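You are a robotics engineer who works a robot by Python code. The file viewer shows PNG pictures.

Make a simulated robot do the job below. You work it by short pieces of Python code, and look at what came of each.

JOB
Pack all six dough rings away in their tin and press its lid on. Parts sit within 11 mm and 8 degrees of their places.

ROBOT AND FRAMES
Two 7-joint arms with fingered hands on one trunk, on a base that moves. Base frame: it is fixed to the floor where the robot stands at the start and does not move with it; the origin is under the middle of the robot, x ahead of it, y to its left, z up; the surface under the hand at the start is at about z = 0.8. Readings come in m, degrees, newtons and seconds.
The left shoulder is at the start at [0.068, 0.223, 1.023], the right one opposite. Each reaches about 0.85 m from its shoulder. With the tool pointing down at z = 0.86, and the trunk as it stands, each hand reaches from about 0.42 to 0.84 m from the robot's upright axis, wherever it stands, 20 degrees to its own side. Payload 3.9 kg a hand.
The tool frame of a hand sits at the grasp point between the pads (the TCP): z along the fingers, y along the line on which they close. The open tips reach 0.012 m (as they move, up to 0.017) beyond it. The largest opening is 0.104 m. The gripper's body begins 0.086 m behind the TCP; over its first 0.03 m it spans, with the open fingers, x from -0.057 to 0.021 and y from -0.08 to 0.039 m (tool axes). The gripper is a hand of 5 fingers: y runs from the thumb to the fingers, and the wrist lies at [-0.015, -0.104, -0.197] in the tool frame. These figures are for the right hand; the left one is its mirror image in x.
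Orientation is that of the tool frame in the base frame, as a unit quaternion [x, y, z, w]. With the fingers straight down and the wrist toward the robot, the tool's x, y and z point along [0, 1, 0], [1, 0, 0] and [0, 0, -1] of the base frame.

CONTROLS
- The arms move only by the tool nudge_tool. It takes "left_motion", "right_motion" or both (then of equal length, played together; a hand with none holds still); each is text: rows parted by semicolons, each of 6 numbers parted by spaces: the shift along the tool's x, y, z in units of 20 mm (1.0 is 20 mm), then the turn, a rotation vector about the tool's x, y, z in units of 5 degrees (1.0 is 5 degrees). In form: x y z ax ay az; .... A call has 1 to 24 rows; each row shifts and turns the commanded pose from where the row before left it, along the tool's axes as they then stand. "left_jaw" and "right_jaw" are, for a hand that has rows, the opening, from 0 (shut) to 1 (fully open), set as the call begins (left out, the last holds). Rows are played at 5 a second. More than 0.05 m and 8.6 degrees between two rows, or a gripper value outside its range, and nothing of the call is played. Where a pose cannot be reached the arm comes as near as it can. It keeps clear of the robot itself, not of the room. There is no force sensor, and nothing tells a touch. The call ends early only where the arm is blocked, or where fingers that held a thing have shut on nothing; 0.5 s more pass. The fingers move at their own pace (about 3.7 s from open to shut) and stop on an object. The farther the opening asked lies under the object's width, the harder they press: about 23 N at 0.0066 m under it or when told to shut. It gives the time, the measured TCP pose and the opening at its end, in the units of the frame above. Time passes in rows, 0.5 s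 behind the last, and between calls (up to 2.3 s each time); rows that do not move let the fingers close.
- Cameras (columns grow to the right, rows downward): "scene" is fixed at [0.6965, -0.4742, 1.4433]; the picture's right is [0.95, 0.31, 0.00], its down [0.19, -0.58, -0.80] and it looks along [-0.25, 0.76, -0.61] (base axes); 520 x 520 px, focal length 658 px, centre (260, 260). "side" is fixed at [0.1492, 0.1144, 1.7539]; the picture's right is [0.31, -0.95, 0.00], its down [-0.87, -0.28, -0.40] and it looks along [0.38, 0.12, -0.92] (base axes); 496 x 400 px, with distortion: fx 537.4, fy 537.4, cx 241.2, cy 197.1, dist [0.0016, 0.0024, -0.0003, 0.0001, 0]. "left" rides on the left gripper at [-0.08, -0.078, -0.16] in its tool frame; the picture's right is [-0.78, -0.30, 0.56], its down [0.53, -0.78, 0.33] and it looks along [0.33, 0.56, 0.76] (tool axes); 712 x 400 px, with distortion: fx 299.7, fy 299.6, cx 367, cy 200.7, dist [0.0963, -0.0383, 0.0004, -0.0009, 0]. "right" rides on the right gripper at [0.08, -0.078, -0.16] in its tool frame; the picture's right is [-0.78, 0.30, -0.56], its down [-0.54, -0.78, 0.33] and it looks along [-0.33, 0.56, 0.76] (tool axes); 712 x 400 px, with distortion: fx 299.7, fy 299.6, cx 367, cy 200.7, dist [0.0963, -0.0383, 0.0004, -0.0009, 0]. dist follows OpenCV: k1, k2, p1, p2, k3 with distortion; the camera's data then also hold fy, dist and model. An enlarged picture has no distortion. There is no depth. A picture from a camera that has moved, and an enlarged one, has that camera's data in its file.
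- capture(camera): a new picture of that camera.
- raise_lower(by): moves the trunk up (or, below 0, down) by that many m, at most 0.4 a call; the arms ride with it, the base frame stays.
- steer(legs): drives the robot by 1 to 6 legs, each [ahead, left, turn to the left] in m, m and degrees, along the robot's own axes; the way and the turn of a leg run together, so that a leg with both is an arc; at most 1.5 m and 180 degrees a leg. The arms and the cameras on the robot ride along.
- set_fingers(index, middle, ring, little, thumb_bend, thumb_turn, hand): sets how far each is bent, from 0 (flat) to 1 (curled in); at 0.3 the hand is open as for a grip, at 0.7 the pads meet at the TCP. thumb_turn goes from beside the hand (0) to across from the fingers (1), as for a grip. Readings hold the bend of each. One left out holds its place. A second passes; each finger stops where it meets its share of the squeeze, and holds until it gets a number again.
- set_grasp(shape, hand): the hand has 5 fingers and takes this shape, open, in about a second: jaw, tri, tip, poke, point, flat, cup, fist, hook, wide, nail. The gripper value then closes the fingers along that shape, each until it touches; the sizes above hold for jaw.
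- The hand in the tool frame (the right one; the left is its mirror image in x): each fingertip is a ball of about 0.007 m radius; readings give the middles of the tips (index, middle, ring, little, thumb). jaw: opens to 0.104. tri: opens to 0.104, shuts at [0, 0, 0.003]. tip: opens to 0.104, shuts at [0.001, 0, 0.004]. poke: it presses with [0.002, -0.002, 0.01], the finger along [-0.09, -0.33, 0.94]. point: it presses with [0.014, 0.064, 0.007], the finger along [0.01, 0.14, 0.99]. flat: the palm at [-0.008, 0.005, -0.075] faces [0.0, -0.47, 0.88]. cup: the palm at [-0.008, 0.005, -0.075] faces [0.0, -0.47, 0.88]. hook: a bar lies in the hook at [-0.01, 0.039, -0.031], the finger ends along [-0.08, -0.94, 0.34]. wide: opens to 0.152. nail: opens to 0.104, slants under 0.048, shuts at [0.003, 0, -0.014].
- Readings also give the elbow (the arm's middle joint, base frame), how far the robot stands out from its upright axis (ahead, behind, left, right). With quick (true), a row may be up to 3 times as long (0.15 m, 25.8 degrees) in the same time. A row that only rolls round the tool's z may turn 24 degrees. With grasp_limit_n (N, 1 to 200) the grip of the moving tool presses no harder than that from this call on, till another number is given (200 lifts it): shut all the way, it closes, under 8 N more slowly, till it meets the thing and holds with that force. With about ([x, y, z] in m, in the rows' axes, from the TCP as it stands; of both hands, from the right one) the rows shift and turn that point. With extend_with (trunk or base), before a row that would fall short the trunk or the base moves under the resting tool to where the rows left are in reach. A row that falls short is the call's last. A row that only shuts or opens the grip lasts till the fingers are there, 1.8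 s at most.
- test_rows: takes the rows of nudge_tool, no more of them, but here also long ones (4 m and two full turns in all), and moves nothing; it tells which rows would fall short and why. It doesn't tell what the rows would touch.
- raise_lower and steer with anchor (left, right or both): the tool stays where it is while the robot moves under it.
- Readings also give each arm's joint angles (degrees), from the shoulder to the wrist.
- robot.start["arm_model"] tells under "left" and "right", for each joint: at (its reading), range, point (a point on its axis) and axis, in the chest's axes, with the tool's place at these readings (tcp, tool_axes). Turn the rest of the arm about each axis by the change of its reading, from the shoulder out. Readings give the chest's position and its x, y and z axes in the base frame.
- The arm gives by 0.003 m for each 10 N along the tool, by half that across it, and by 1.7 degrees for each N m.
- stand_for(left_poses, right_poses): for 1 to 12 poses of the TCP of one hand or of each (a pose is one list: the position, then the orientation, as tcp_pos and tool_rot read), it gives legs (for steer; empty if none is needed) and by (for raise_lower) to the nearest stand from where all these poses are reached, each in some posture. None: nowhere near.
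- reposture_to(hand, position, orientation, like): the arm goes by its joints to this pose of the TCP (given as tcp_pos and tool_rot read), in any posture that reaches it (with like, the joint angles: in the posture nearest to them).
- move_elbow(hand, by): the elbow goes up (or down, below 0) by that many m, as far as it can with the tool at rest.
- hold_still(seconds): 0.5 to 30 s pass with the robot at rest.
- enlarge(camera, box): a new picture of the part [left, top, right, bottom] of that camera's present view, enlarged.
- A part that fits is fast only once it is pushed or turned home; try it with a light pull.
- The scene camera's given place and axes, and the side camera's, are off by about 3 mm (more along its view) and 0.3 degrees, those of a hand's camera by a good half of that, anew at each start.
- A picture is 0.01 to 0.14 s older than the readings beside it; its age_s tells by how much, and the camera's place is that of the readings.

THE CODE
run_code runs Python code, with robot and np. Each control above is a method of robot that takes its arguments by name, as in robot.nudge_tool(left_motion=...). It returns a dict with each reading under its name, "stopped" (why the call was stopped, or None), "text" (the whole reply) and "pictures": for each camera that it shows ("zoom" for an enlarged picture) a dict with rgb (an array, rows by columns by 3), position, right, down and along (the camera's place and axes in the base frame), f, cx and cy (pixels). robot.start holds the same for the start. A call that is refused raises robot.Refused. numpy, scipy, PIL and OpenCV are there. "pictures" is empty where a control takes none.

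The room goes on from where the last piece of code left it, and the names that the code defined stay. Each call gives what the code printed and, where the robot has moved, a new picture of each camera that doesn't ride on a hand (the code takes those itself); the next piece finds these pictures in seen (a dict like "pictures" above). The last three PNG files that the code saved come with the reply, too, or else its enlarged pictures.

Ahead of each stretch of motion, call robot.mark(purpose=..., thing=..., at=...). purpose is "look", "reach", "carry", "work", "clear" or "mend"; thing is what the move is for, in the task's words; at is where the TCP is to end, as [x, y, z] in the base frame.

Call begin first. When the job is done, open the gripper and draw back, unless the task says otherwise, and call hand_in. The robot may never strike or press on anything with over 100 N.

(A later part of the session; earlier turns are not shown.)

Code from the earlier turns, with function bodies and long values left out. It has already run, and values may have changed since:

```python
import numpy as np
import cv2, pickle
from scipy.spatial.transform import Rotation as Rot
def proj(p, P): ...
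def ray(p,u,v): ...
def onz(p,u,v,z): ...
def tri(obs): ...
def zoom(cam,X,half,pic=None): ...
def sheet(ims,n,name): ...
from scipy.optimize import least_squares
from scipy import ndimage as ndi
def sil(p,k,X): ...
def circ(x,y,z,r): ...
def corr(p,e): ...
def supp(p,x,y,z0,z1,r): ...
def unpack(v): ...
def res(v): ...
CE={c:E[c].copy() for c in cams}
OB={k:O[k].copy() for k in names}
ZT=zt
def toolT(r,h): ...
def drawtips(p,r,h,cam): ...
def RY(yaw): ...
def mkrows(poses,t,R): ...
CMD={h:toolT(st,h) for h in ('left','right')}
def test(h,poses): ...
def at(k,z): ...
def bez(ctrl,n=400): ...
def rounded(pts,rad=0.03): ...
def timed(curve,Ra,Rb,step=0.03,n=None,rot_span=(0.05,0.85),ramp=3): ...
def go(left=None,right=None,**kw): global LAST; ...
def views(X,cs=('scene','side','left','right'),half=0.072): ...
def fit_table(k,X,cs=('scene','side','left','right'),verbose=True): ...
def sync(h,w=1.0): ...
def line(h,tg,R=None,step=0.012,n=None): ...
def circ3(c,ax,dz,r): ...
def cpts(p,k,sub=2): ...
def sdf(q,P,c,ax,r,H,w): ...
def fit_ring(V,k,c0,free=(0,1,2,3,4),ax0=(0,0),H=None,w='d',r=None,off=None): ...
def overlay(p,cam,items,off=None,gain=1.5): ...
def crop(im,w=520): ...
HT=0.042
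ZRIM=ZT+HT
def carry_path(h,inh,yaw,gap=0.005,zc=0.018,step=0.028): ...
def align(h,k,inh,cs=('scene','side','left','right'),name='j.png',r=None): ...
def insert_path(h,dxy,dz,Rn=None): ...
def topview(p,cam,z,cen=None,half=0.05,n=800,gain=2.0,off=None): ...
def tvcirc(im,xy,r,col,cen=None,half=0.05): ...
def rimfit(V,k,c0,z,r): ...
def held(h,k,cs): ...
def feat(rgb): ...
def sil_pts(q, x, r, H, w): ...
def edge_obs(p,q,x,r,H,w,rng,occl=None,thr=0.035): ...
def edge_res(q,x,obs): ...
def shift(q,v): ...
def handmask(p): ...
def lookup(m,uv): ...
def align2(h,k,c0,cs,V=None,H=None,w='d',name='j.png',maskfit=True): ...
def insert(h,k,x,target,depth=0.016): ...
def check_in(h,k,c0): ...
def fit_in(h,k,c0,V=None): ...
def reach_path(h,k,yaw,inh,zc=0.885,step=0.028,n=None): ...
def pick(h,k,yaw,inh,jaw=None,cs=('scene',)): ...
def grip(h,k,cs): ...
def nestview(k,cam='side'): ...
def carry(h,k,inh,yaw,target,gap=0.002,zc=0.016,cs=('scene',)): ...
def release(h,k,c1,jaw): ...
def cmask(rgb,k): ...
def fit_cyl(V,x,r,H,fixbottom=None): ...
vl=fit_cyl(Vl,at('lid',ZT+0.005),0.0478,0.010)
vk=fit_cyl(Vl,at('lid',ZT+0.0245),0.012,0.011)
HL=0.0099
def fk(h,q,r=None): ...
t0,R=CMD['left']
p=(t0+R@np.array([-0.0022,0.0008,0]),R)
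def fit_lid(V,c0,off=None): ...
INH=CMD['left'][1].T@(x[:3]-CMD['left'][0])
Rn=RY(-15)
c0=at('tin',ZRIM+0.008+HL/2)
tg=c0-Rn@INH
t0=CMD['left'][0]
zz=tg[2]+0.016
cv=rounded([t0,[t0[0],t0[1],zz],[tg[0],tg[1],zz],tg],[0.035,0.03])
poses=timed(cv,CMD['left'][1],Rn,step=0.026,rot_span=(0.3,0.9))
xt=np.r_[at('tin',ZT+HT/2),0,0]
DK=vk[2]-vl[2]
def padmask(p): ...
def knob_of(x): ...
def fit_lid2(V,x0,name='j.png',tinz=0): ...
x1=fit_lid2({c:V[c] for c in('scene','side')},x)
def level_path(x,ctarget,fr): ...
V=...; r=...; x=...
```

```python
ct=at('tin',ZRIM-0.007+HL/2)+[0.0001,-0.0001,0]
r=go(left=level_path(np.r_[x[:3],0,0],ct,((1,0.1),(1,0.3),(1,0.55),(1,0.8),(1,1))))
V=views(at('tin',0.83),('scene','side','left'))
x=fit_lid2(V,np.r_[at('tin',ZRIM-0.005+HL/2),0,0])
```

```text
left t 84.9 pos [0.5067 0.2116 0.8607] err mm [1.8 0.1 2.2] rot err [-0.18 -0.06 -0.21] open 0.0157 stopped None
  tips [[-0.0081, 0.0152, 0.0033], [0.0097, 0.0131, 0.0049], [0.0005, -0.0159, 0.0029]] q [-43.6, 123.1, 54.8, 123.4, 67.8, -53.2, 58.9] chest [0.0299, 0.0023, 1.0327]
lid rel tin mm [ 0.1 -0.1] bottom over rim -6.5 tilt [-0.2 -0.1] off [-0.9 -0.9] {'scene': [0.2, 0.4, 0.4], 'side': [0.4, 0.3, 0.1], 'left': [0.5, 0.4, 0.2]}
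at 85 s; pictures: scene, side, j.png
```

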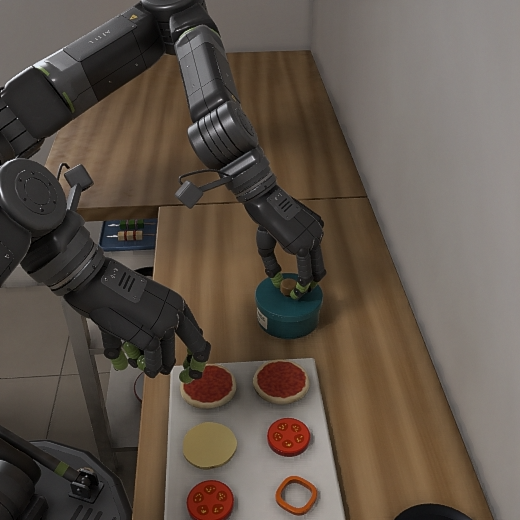

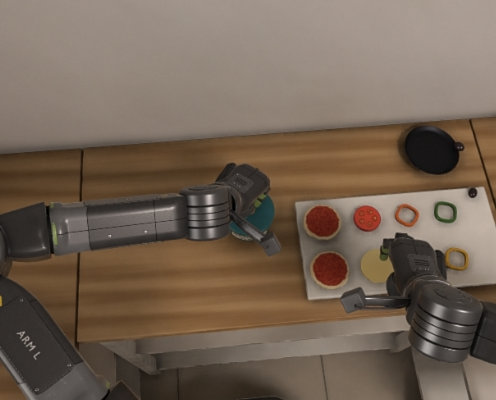

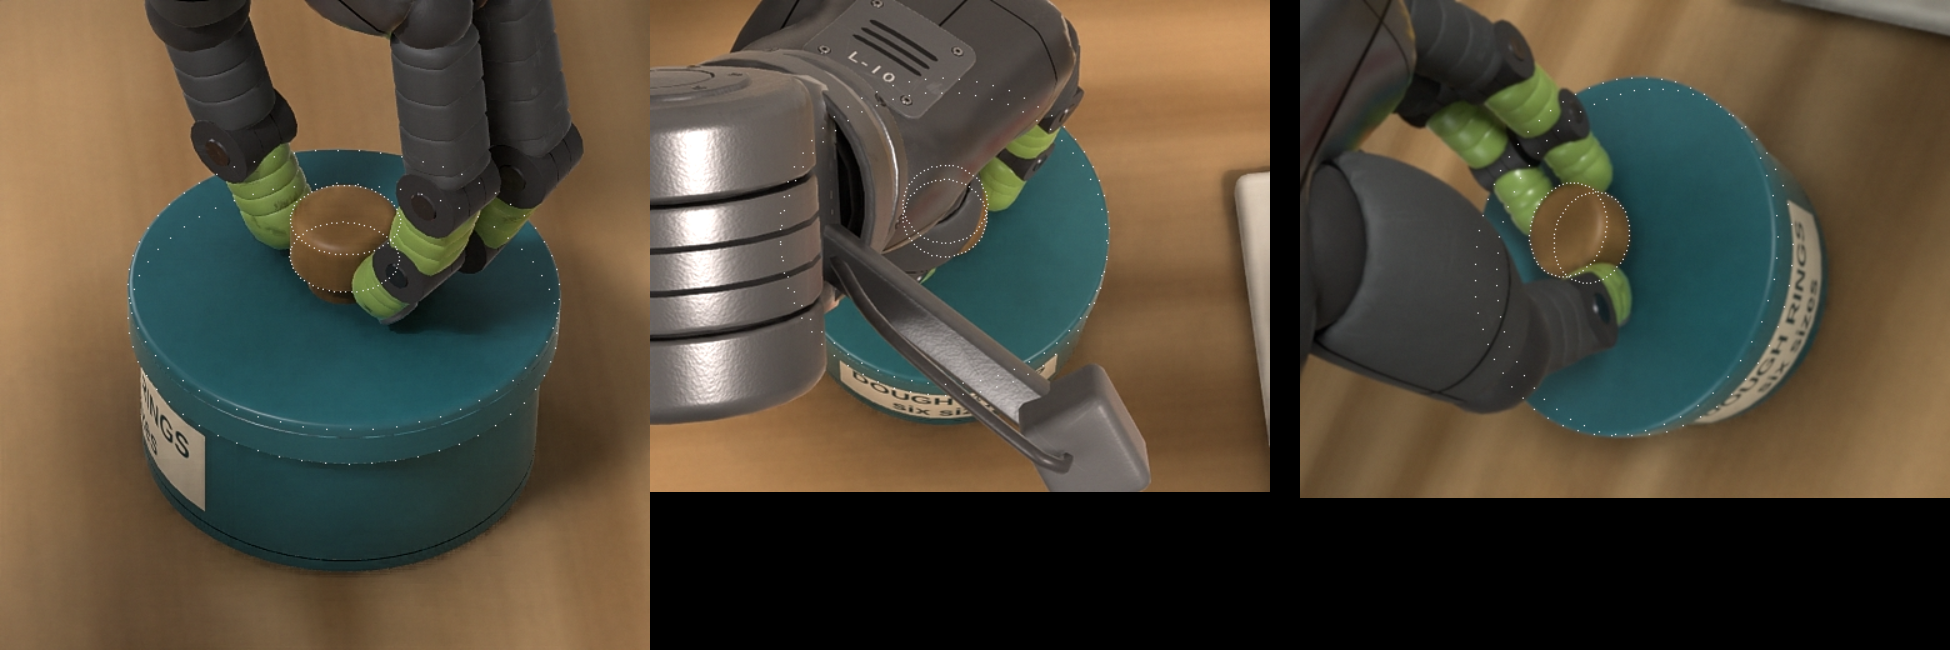

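```python
SEAT=(CMD['left'][0].copy(),CMD['left'][1]); t0,R=SEAT
robot.mark(purpose='work',thing='lid of the tin',at=(t0-[0,0,0.003]).tolist())
r=go(left=[(t0-[0,0,d],R) for d in (0.003,0.006,0.008,0.0095,0.0095)])
V=views(at('tin',0.83),('scene','side','left'))
x=fit_lid2(V,x)
```

```text
left t 86.0 pos [0.506  0.2111 0.8576] err mm [ 1.1 -0.4  8.6] rot err [-0.2  -0.79 -0.22] open 0.017 stopped None
  tips [[-0.0095, 0.0137, 0.0036], [0.0099, 0.0115, 0.0029], [-0.0002, -0.0167, 0.0026]] q [-44.9, 122.8, 55.6, 123.3, 66.6, -53.2, 59.1] chest [0.0294, 0.001, 1.0322]
lid rel tin mm [ 0.1 -0.2] bottom over rim -7.8 tilt [-0.1 -0.1] off [ 0.8 -2.3] {'scene': [0.3, 0.5, 0.2], 'side': [0.5, 0.4, 0.1], 'left': [0.5, 0.4, 0.1]}
at 86 s; pictures: scene, side, j.png
```

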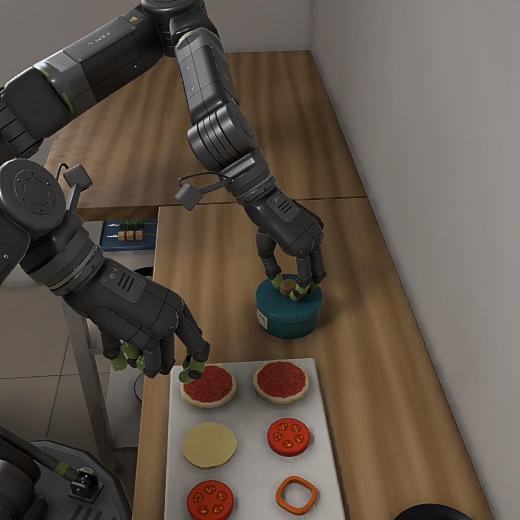

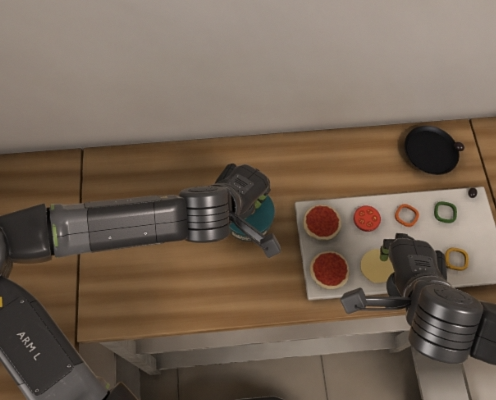

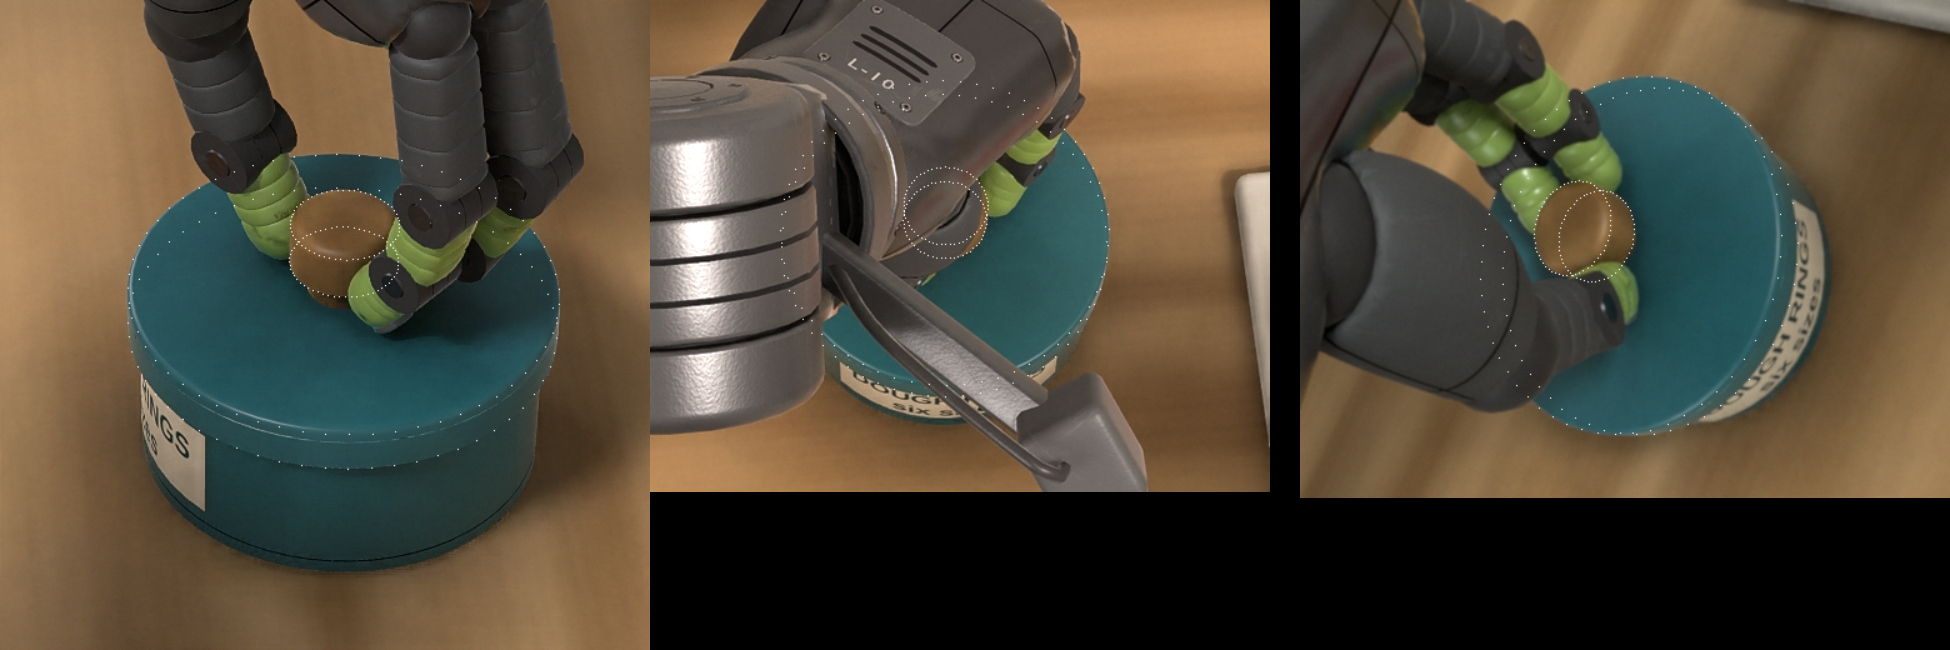

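```python
Vp=V; t0,R=SEAT
robot.mark(purpose='work',thing='lid of the tin',at=(t0+[0,0,0.004]).tolist())
r=go(left=[(t0+[0,0,d],R) for d in (-0.006,-0.002,0.001,0.003,0.004)])
V=views(at('tin',0.83),('scene','side','left'))
x2=fit_lid2(V,x+[0,0,0.004,0,0],tinz=0.003)
def tin_pose(V,xl,z0):
    Q={c:corr(V[c],CE[c]) for c in V}; y=np.r_[at('tin',ZT+HT/2+z0),0,0]
    for rng in (9,5,2.5):
        O_={c:edge_obs(V[c],Q[c],y,OB['tin'][2],HT,None,rng,lambda uv:lookup(handmask(V[c]),uv)|(sdf(Q[c],uv,xl[:3],xl[3:],OB['lid'][2],HL,None)<6)) for c in V}
        y[:3]=least_squares(lambda z:np.concatenate([edge_res(Q[c],np.r_[z,xl[3:]],O_[c]) for c in V]),y[:3],loss='soft_l1',f_scale=0.7,x_scale=1e-3).x
    print('tin shift mm',((y[:3]-at('tin',ZT+HT/2))*1000).round(1),'lid over rim',round((xl[2]-HL/2-y[2]-HT/2)*1000,1)); return y
tin_pose({c:Vp[c] for c in('scene','side')},x,0); yt=tin_pose({c:V[c] for c in('scene','side')},x2,0.002)
sheet([cv2.resize(overlay(v['scene'],'scene',[]),None,fx=1.6,fy=1.6) for v in (Vp,V)],2,'k.png')
```

```text
left t 87.5 pos [0.5071 0.2125 0.8624] err mm [ 2.2  1.  -0.1] rot err [-0.11 -0.14 -0.37] open 0.0163 stopped None
  tips [[-0.0082, 0.0153, 0.0031], [0.0094, 0.0139, 0.0041], [0.0002, -0.0155, 0.0028]] q [-43.7, 122.7, 55.6, 123.4, 68.4, -53.9, 58.3] chest [0.0304, 0.0018, 1.032]
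lid rel tin mm [0.  0.5] bottom over rim -4.7 tilt [0.1 0.4] off [ 1.8 -1.1] {'scene': [0.3, 0.4, 0.6], 'side': [0.6, 0.3, 0.2], 'left': [0.6, 0.6, 0.2]}
tin shift mm [ 0.7 -1.2  1.5] lid over rim -9.4
tin shift mm [ 0.6 -0.8  4.4] lid over rim -9.1
at 88 s; pictures: scene, side, j.png, k.png
```

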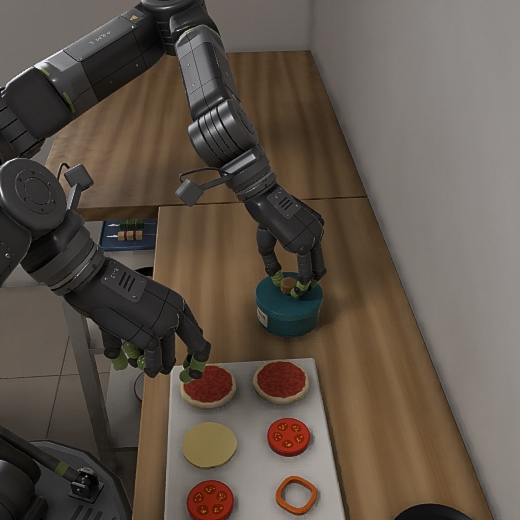

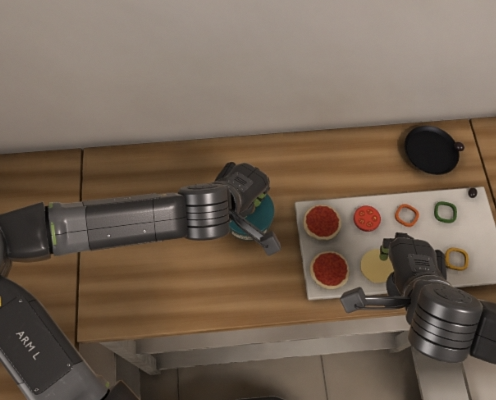

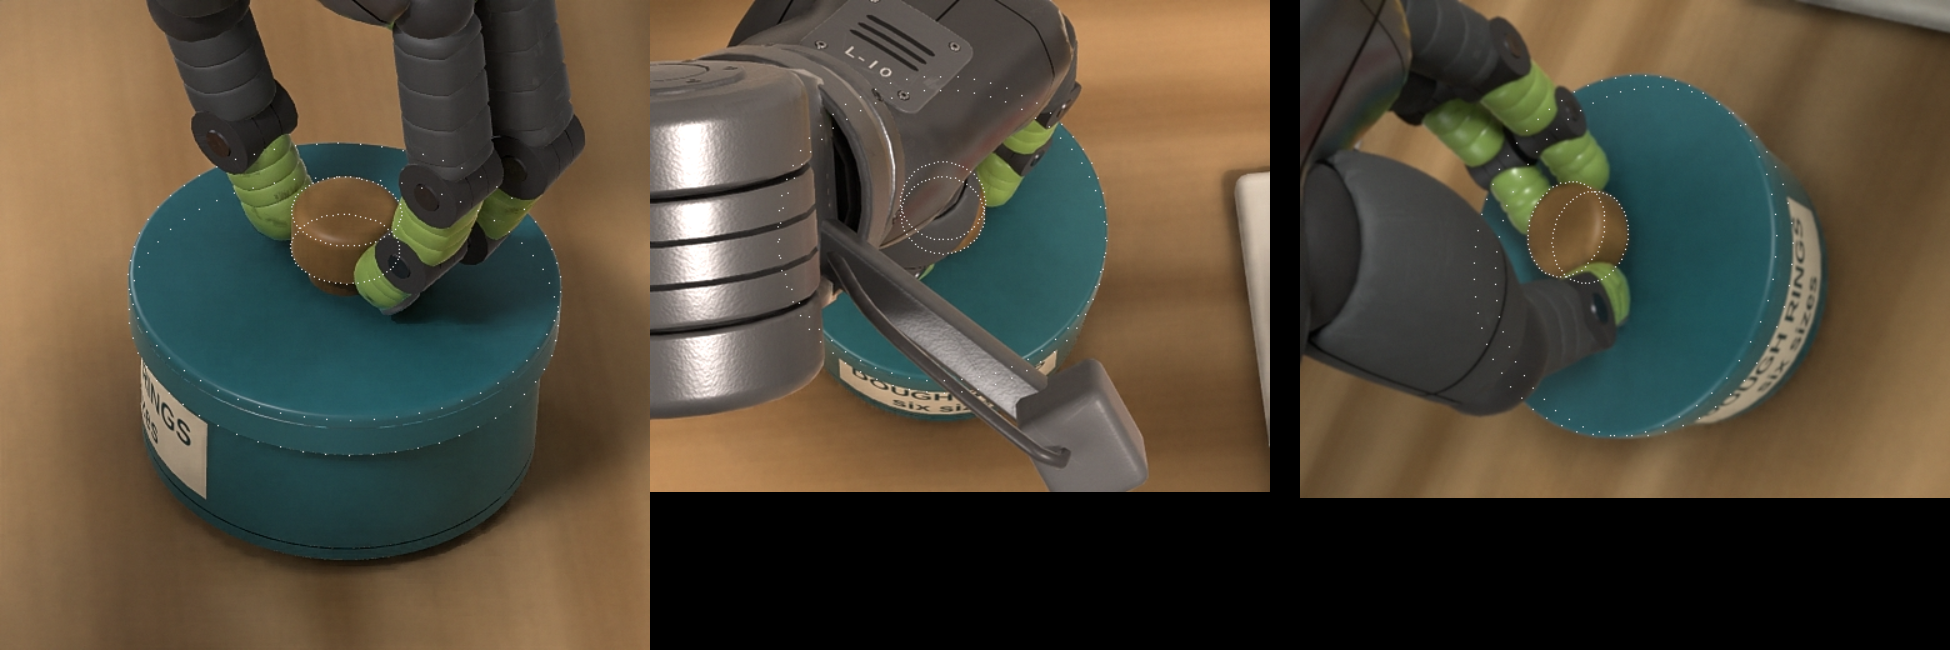

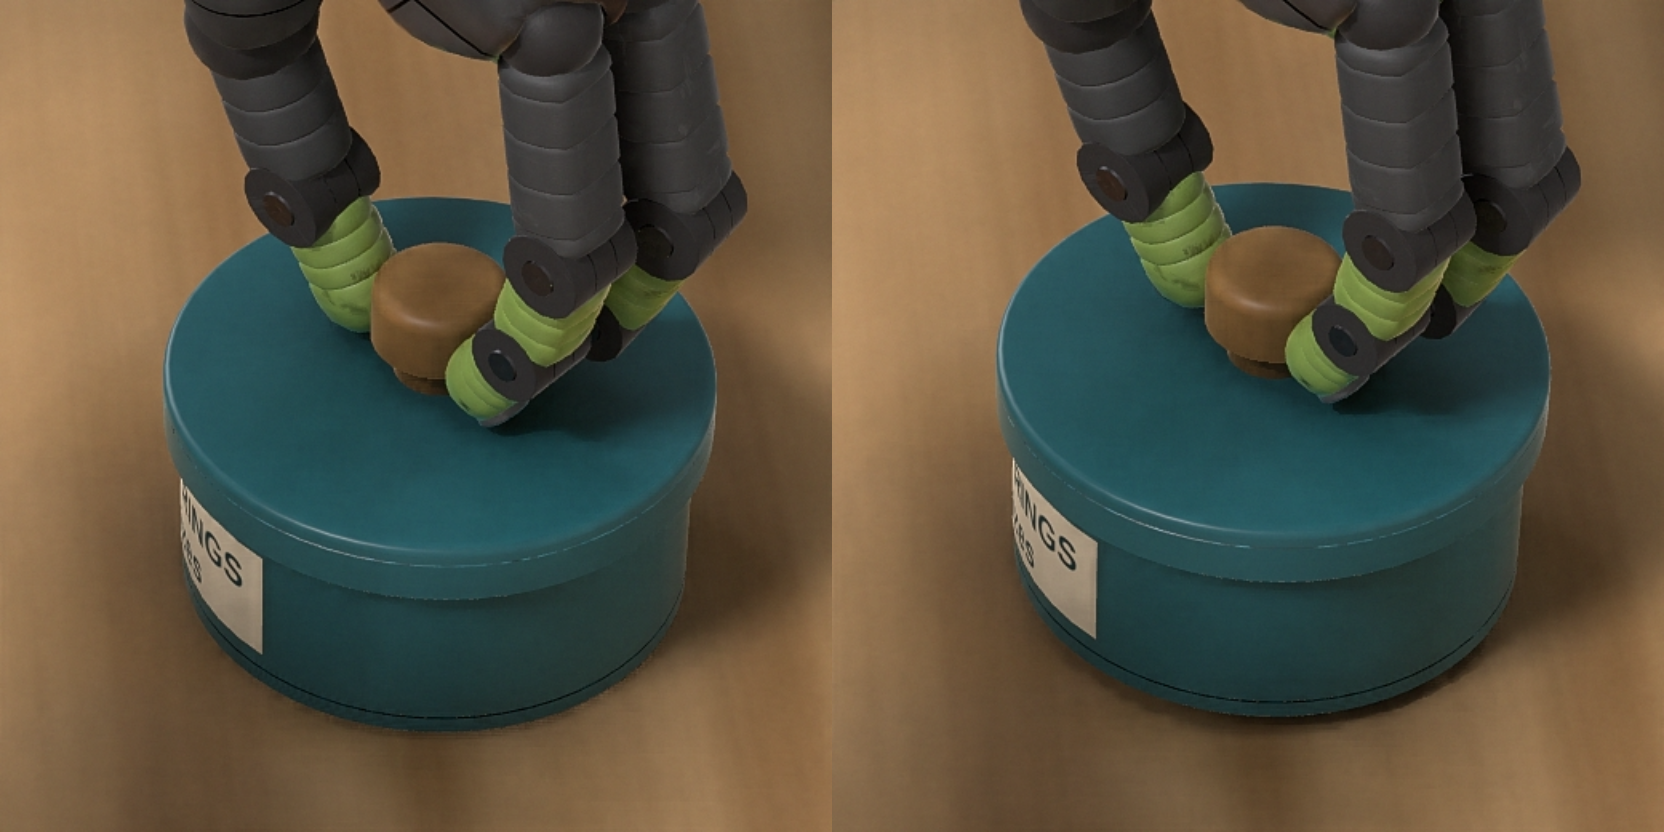

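```python
t0,R=SEAT
robot.mark(purpose='carry',thing='closed tin',at=(t0-[0,0,0.003]).tolist())
r=go(left=[(t0+[0,0,d],R) for d in (0.0015,-0.001,-0.003)])
robot.mark(purpose='clear',thing='lid of the tin',at=[0.47,0.27,0.99])
r=go(left=[CMD['left']],left_jaw=0.45)
if r['left_opening']>0.04:
    t1=CMD['left'][0]; g=np.array([0.47,0.27,0.99])
    poses=timed(rounded([t1,t1+[0,0,0.08],g],0.04),CMD['left'][1],RY(-15),step=0.03,rot_span=(0.3,1)); test('left',poses)
    r=go(left=poses); print(r['left_elbow'])
V=views(at('tin',0.83),('scene','side'))
x3=fit_lid2(V,x); tin_pose(V,x3,0)
```

```text
left t 88.6 pos [0.5069 0.2109 0.8593] err mm [ 2.  -0.6  3.8] rot err [-0.14 -0.31 -0.12] open 0.0163 stopped None
  tips [[-0.0082, 0.0153, 0.0031], [0.0094, 0.0139, 0.0041], [0.0002, -0.0155, 0.0028]] q [-44.2, 122.8, 55.3, 123.6, 67.4, -53.5, 58.9] chest [0.0299, 0.0018, 1.0321]
left t 90.4 pos [0.5056 0.2117 0.8579] err mm [0.7 0.2 2.4] rot err [-0.16  0.1  -0.11] open 0.0514 stopped None
  tips [[-0.009, 0.0307, 0.004], [0.0075, 0.031, 0.0048], [-0.0004, -0.0368, 0.0035]] q [-44.3, 123.0, 55.2, 123.5, 67.6, -53.5, 58.9] chest [0.03, 0.0014, 1.032]
left every row is in reach
left fingertips at the last pose, as now bent (base frame): [[0.498, 0.254, 0.987], [0.502, 0.27, 0.987], [0.47, 0.296, 1.047], [0.472, 0.308, 1.053], [0.434, 0.28, 0.988]]
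left t 92.6 pos [0.4694 0.2715 0.9911] err mm [-0.6  1.5  1.1] rot err [-0.06 -0.48 -0.11] open 0.0464 stopped None
  tips [[-0.009, 0.0307, 0.004], [0.0075, 0.031, 0.0048], [-0.0008, -0.0319, 0.0032]] q [-25.8, 111.5, 61.7, 119.1, 94.9, -68.8, 35.2] chest [0.03, 0.002, 1.0319]
[0.1606, 0.5224, 1.1257]
lid rel tin mm [-0.4  0.5] bottom over rim -7.8 tilt [-0.1 -0.1] off [] {'scene': [0.2, 0.3, 0.6], 'side': [0.4, 0.3, 0.3]}
tin shift mm [ 0.5 -0.2  1.4] lid over rim -9.3
at 93 s; pictures: scene, side, j.png
```

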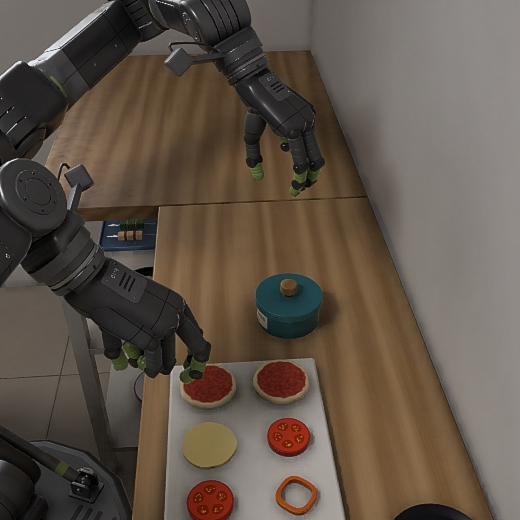

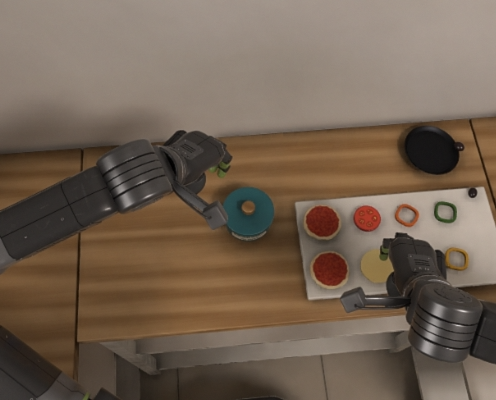

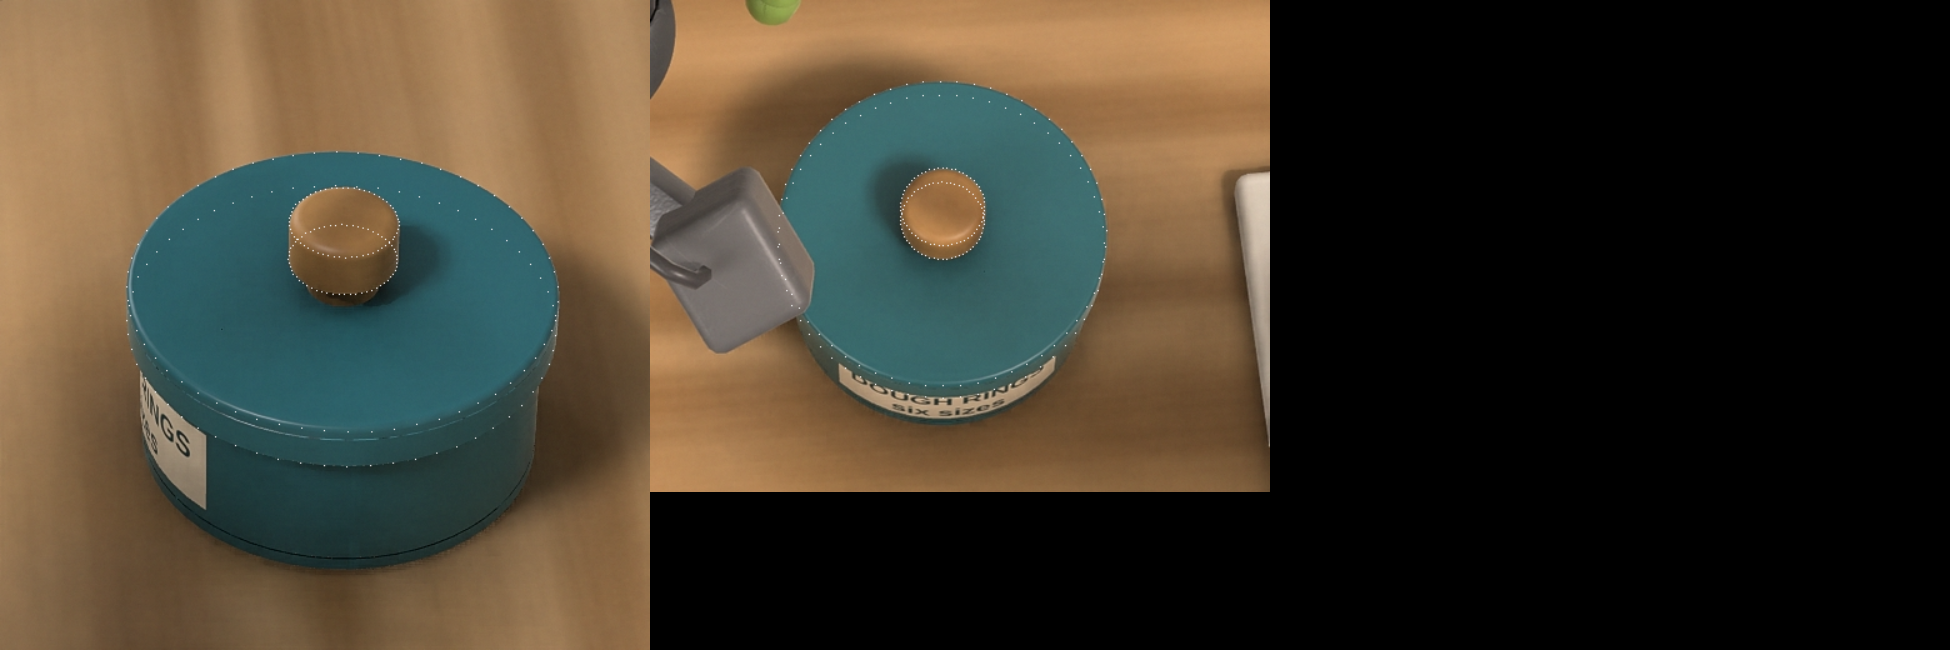

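Request:
hand_in()

```text
Handed in.
```

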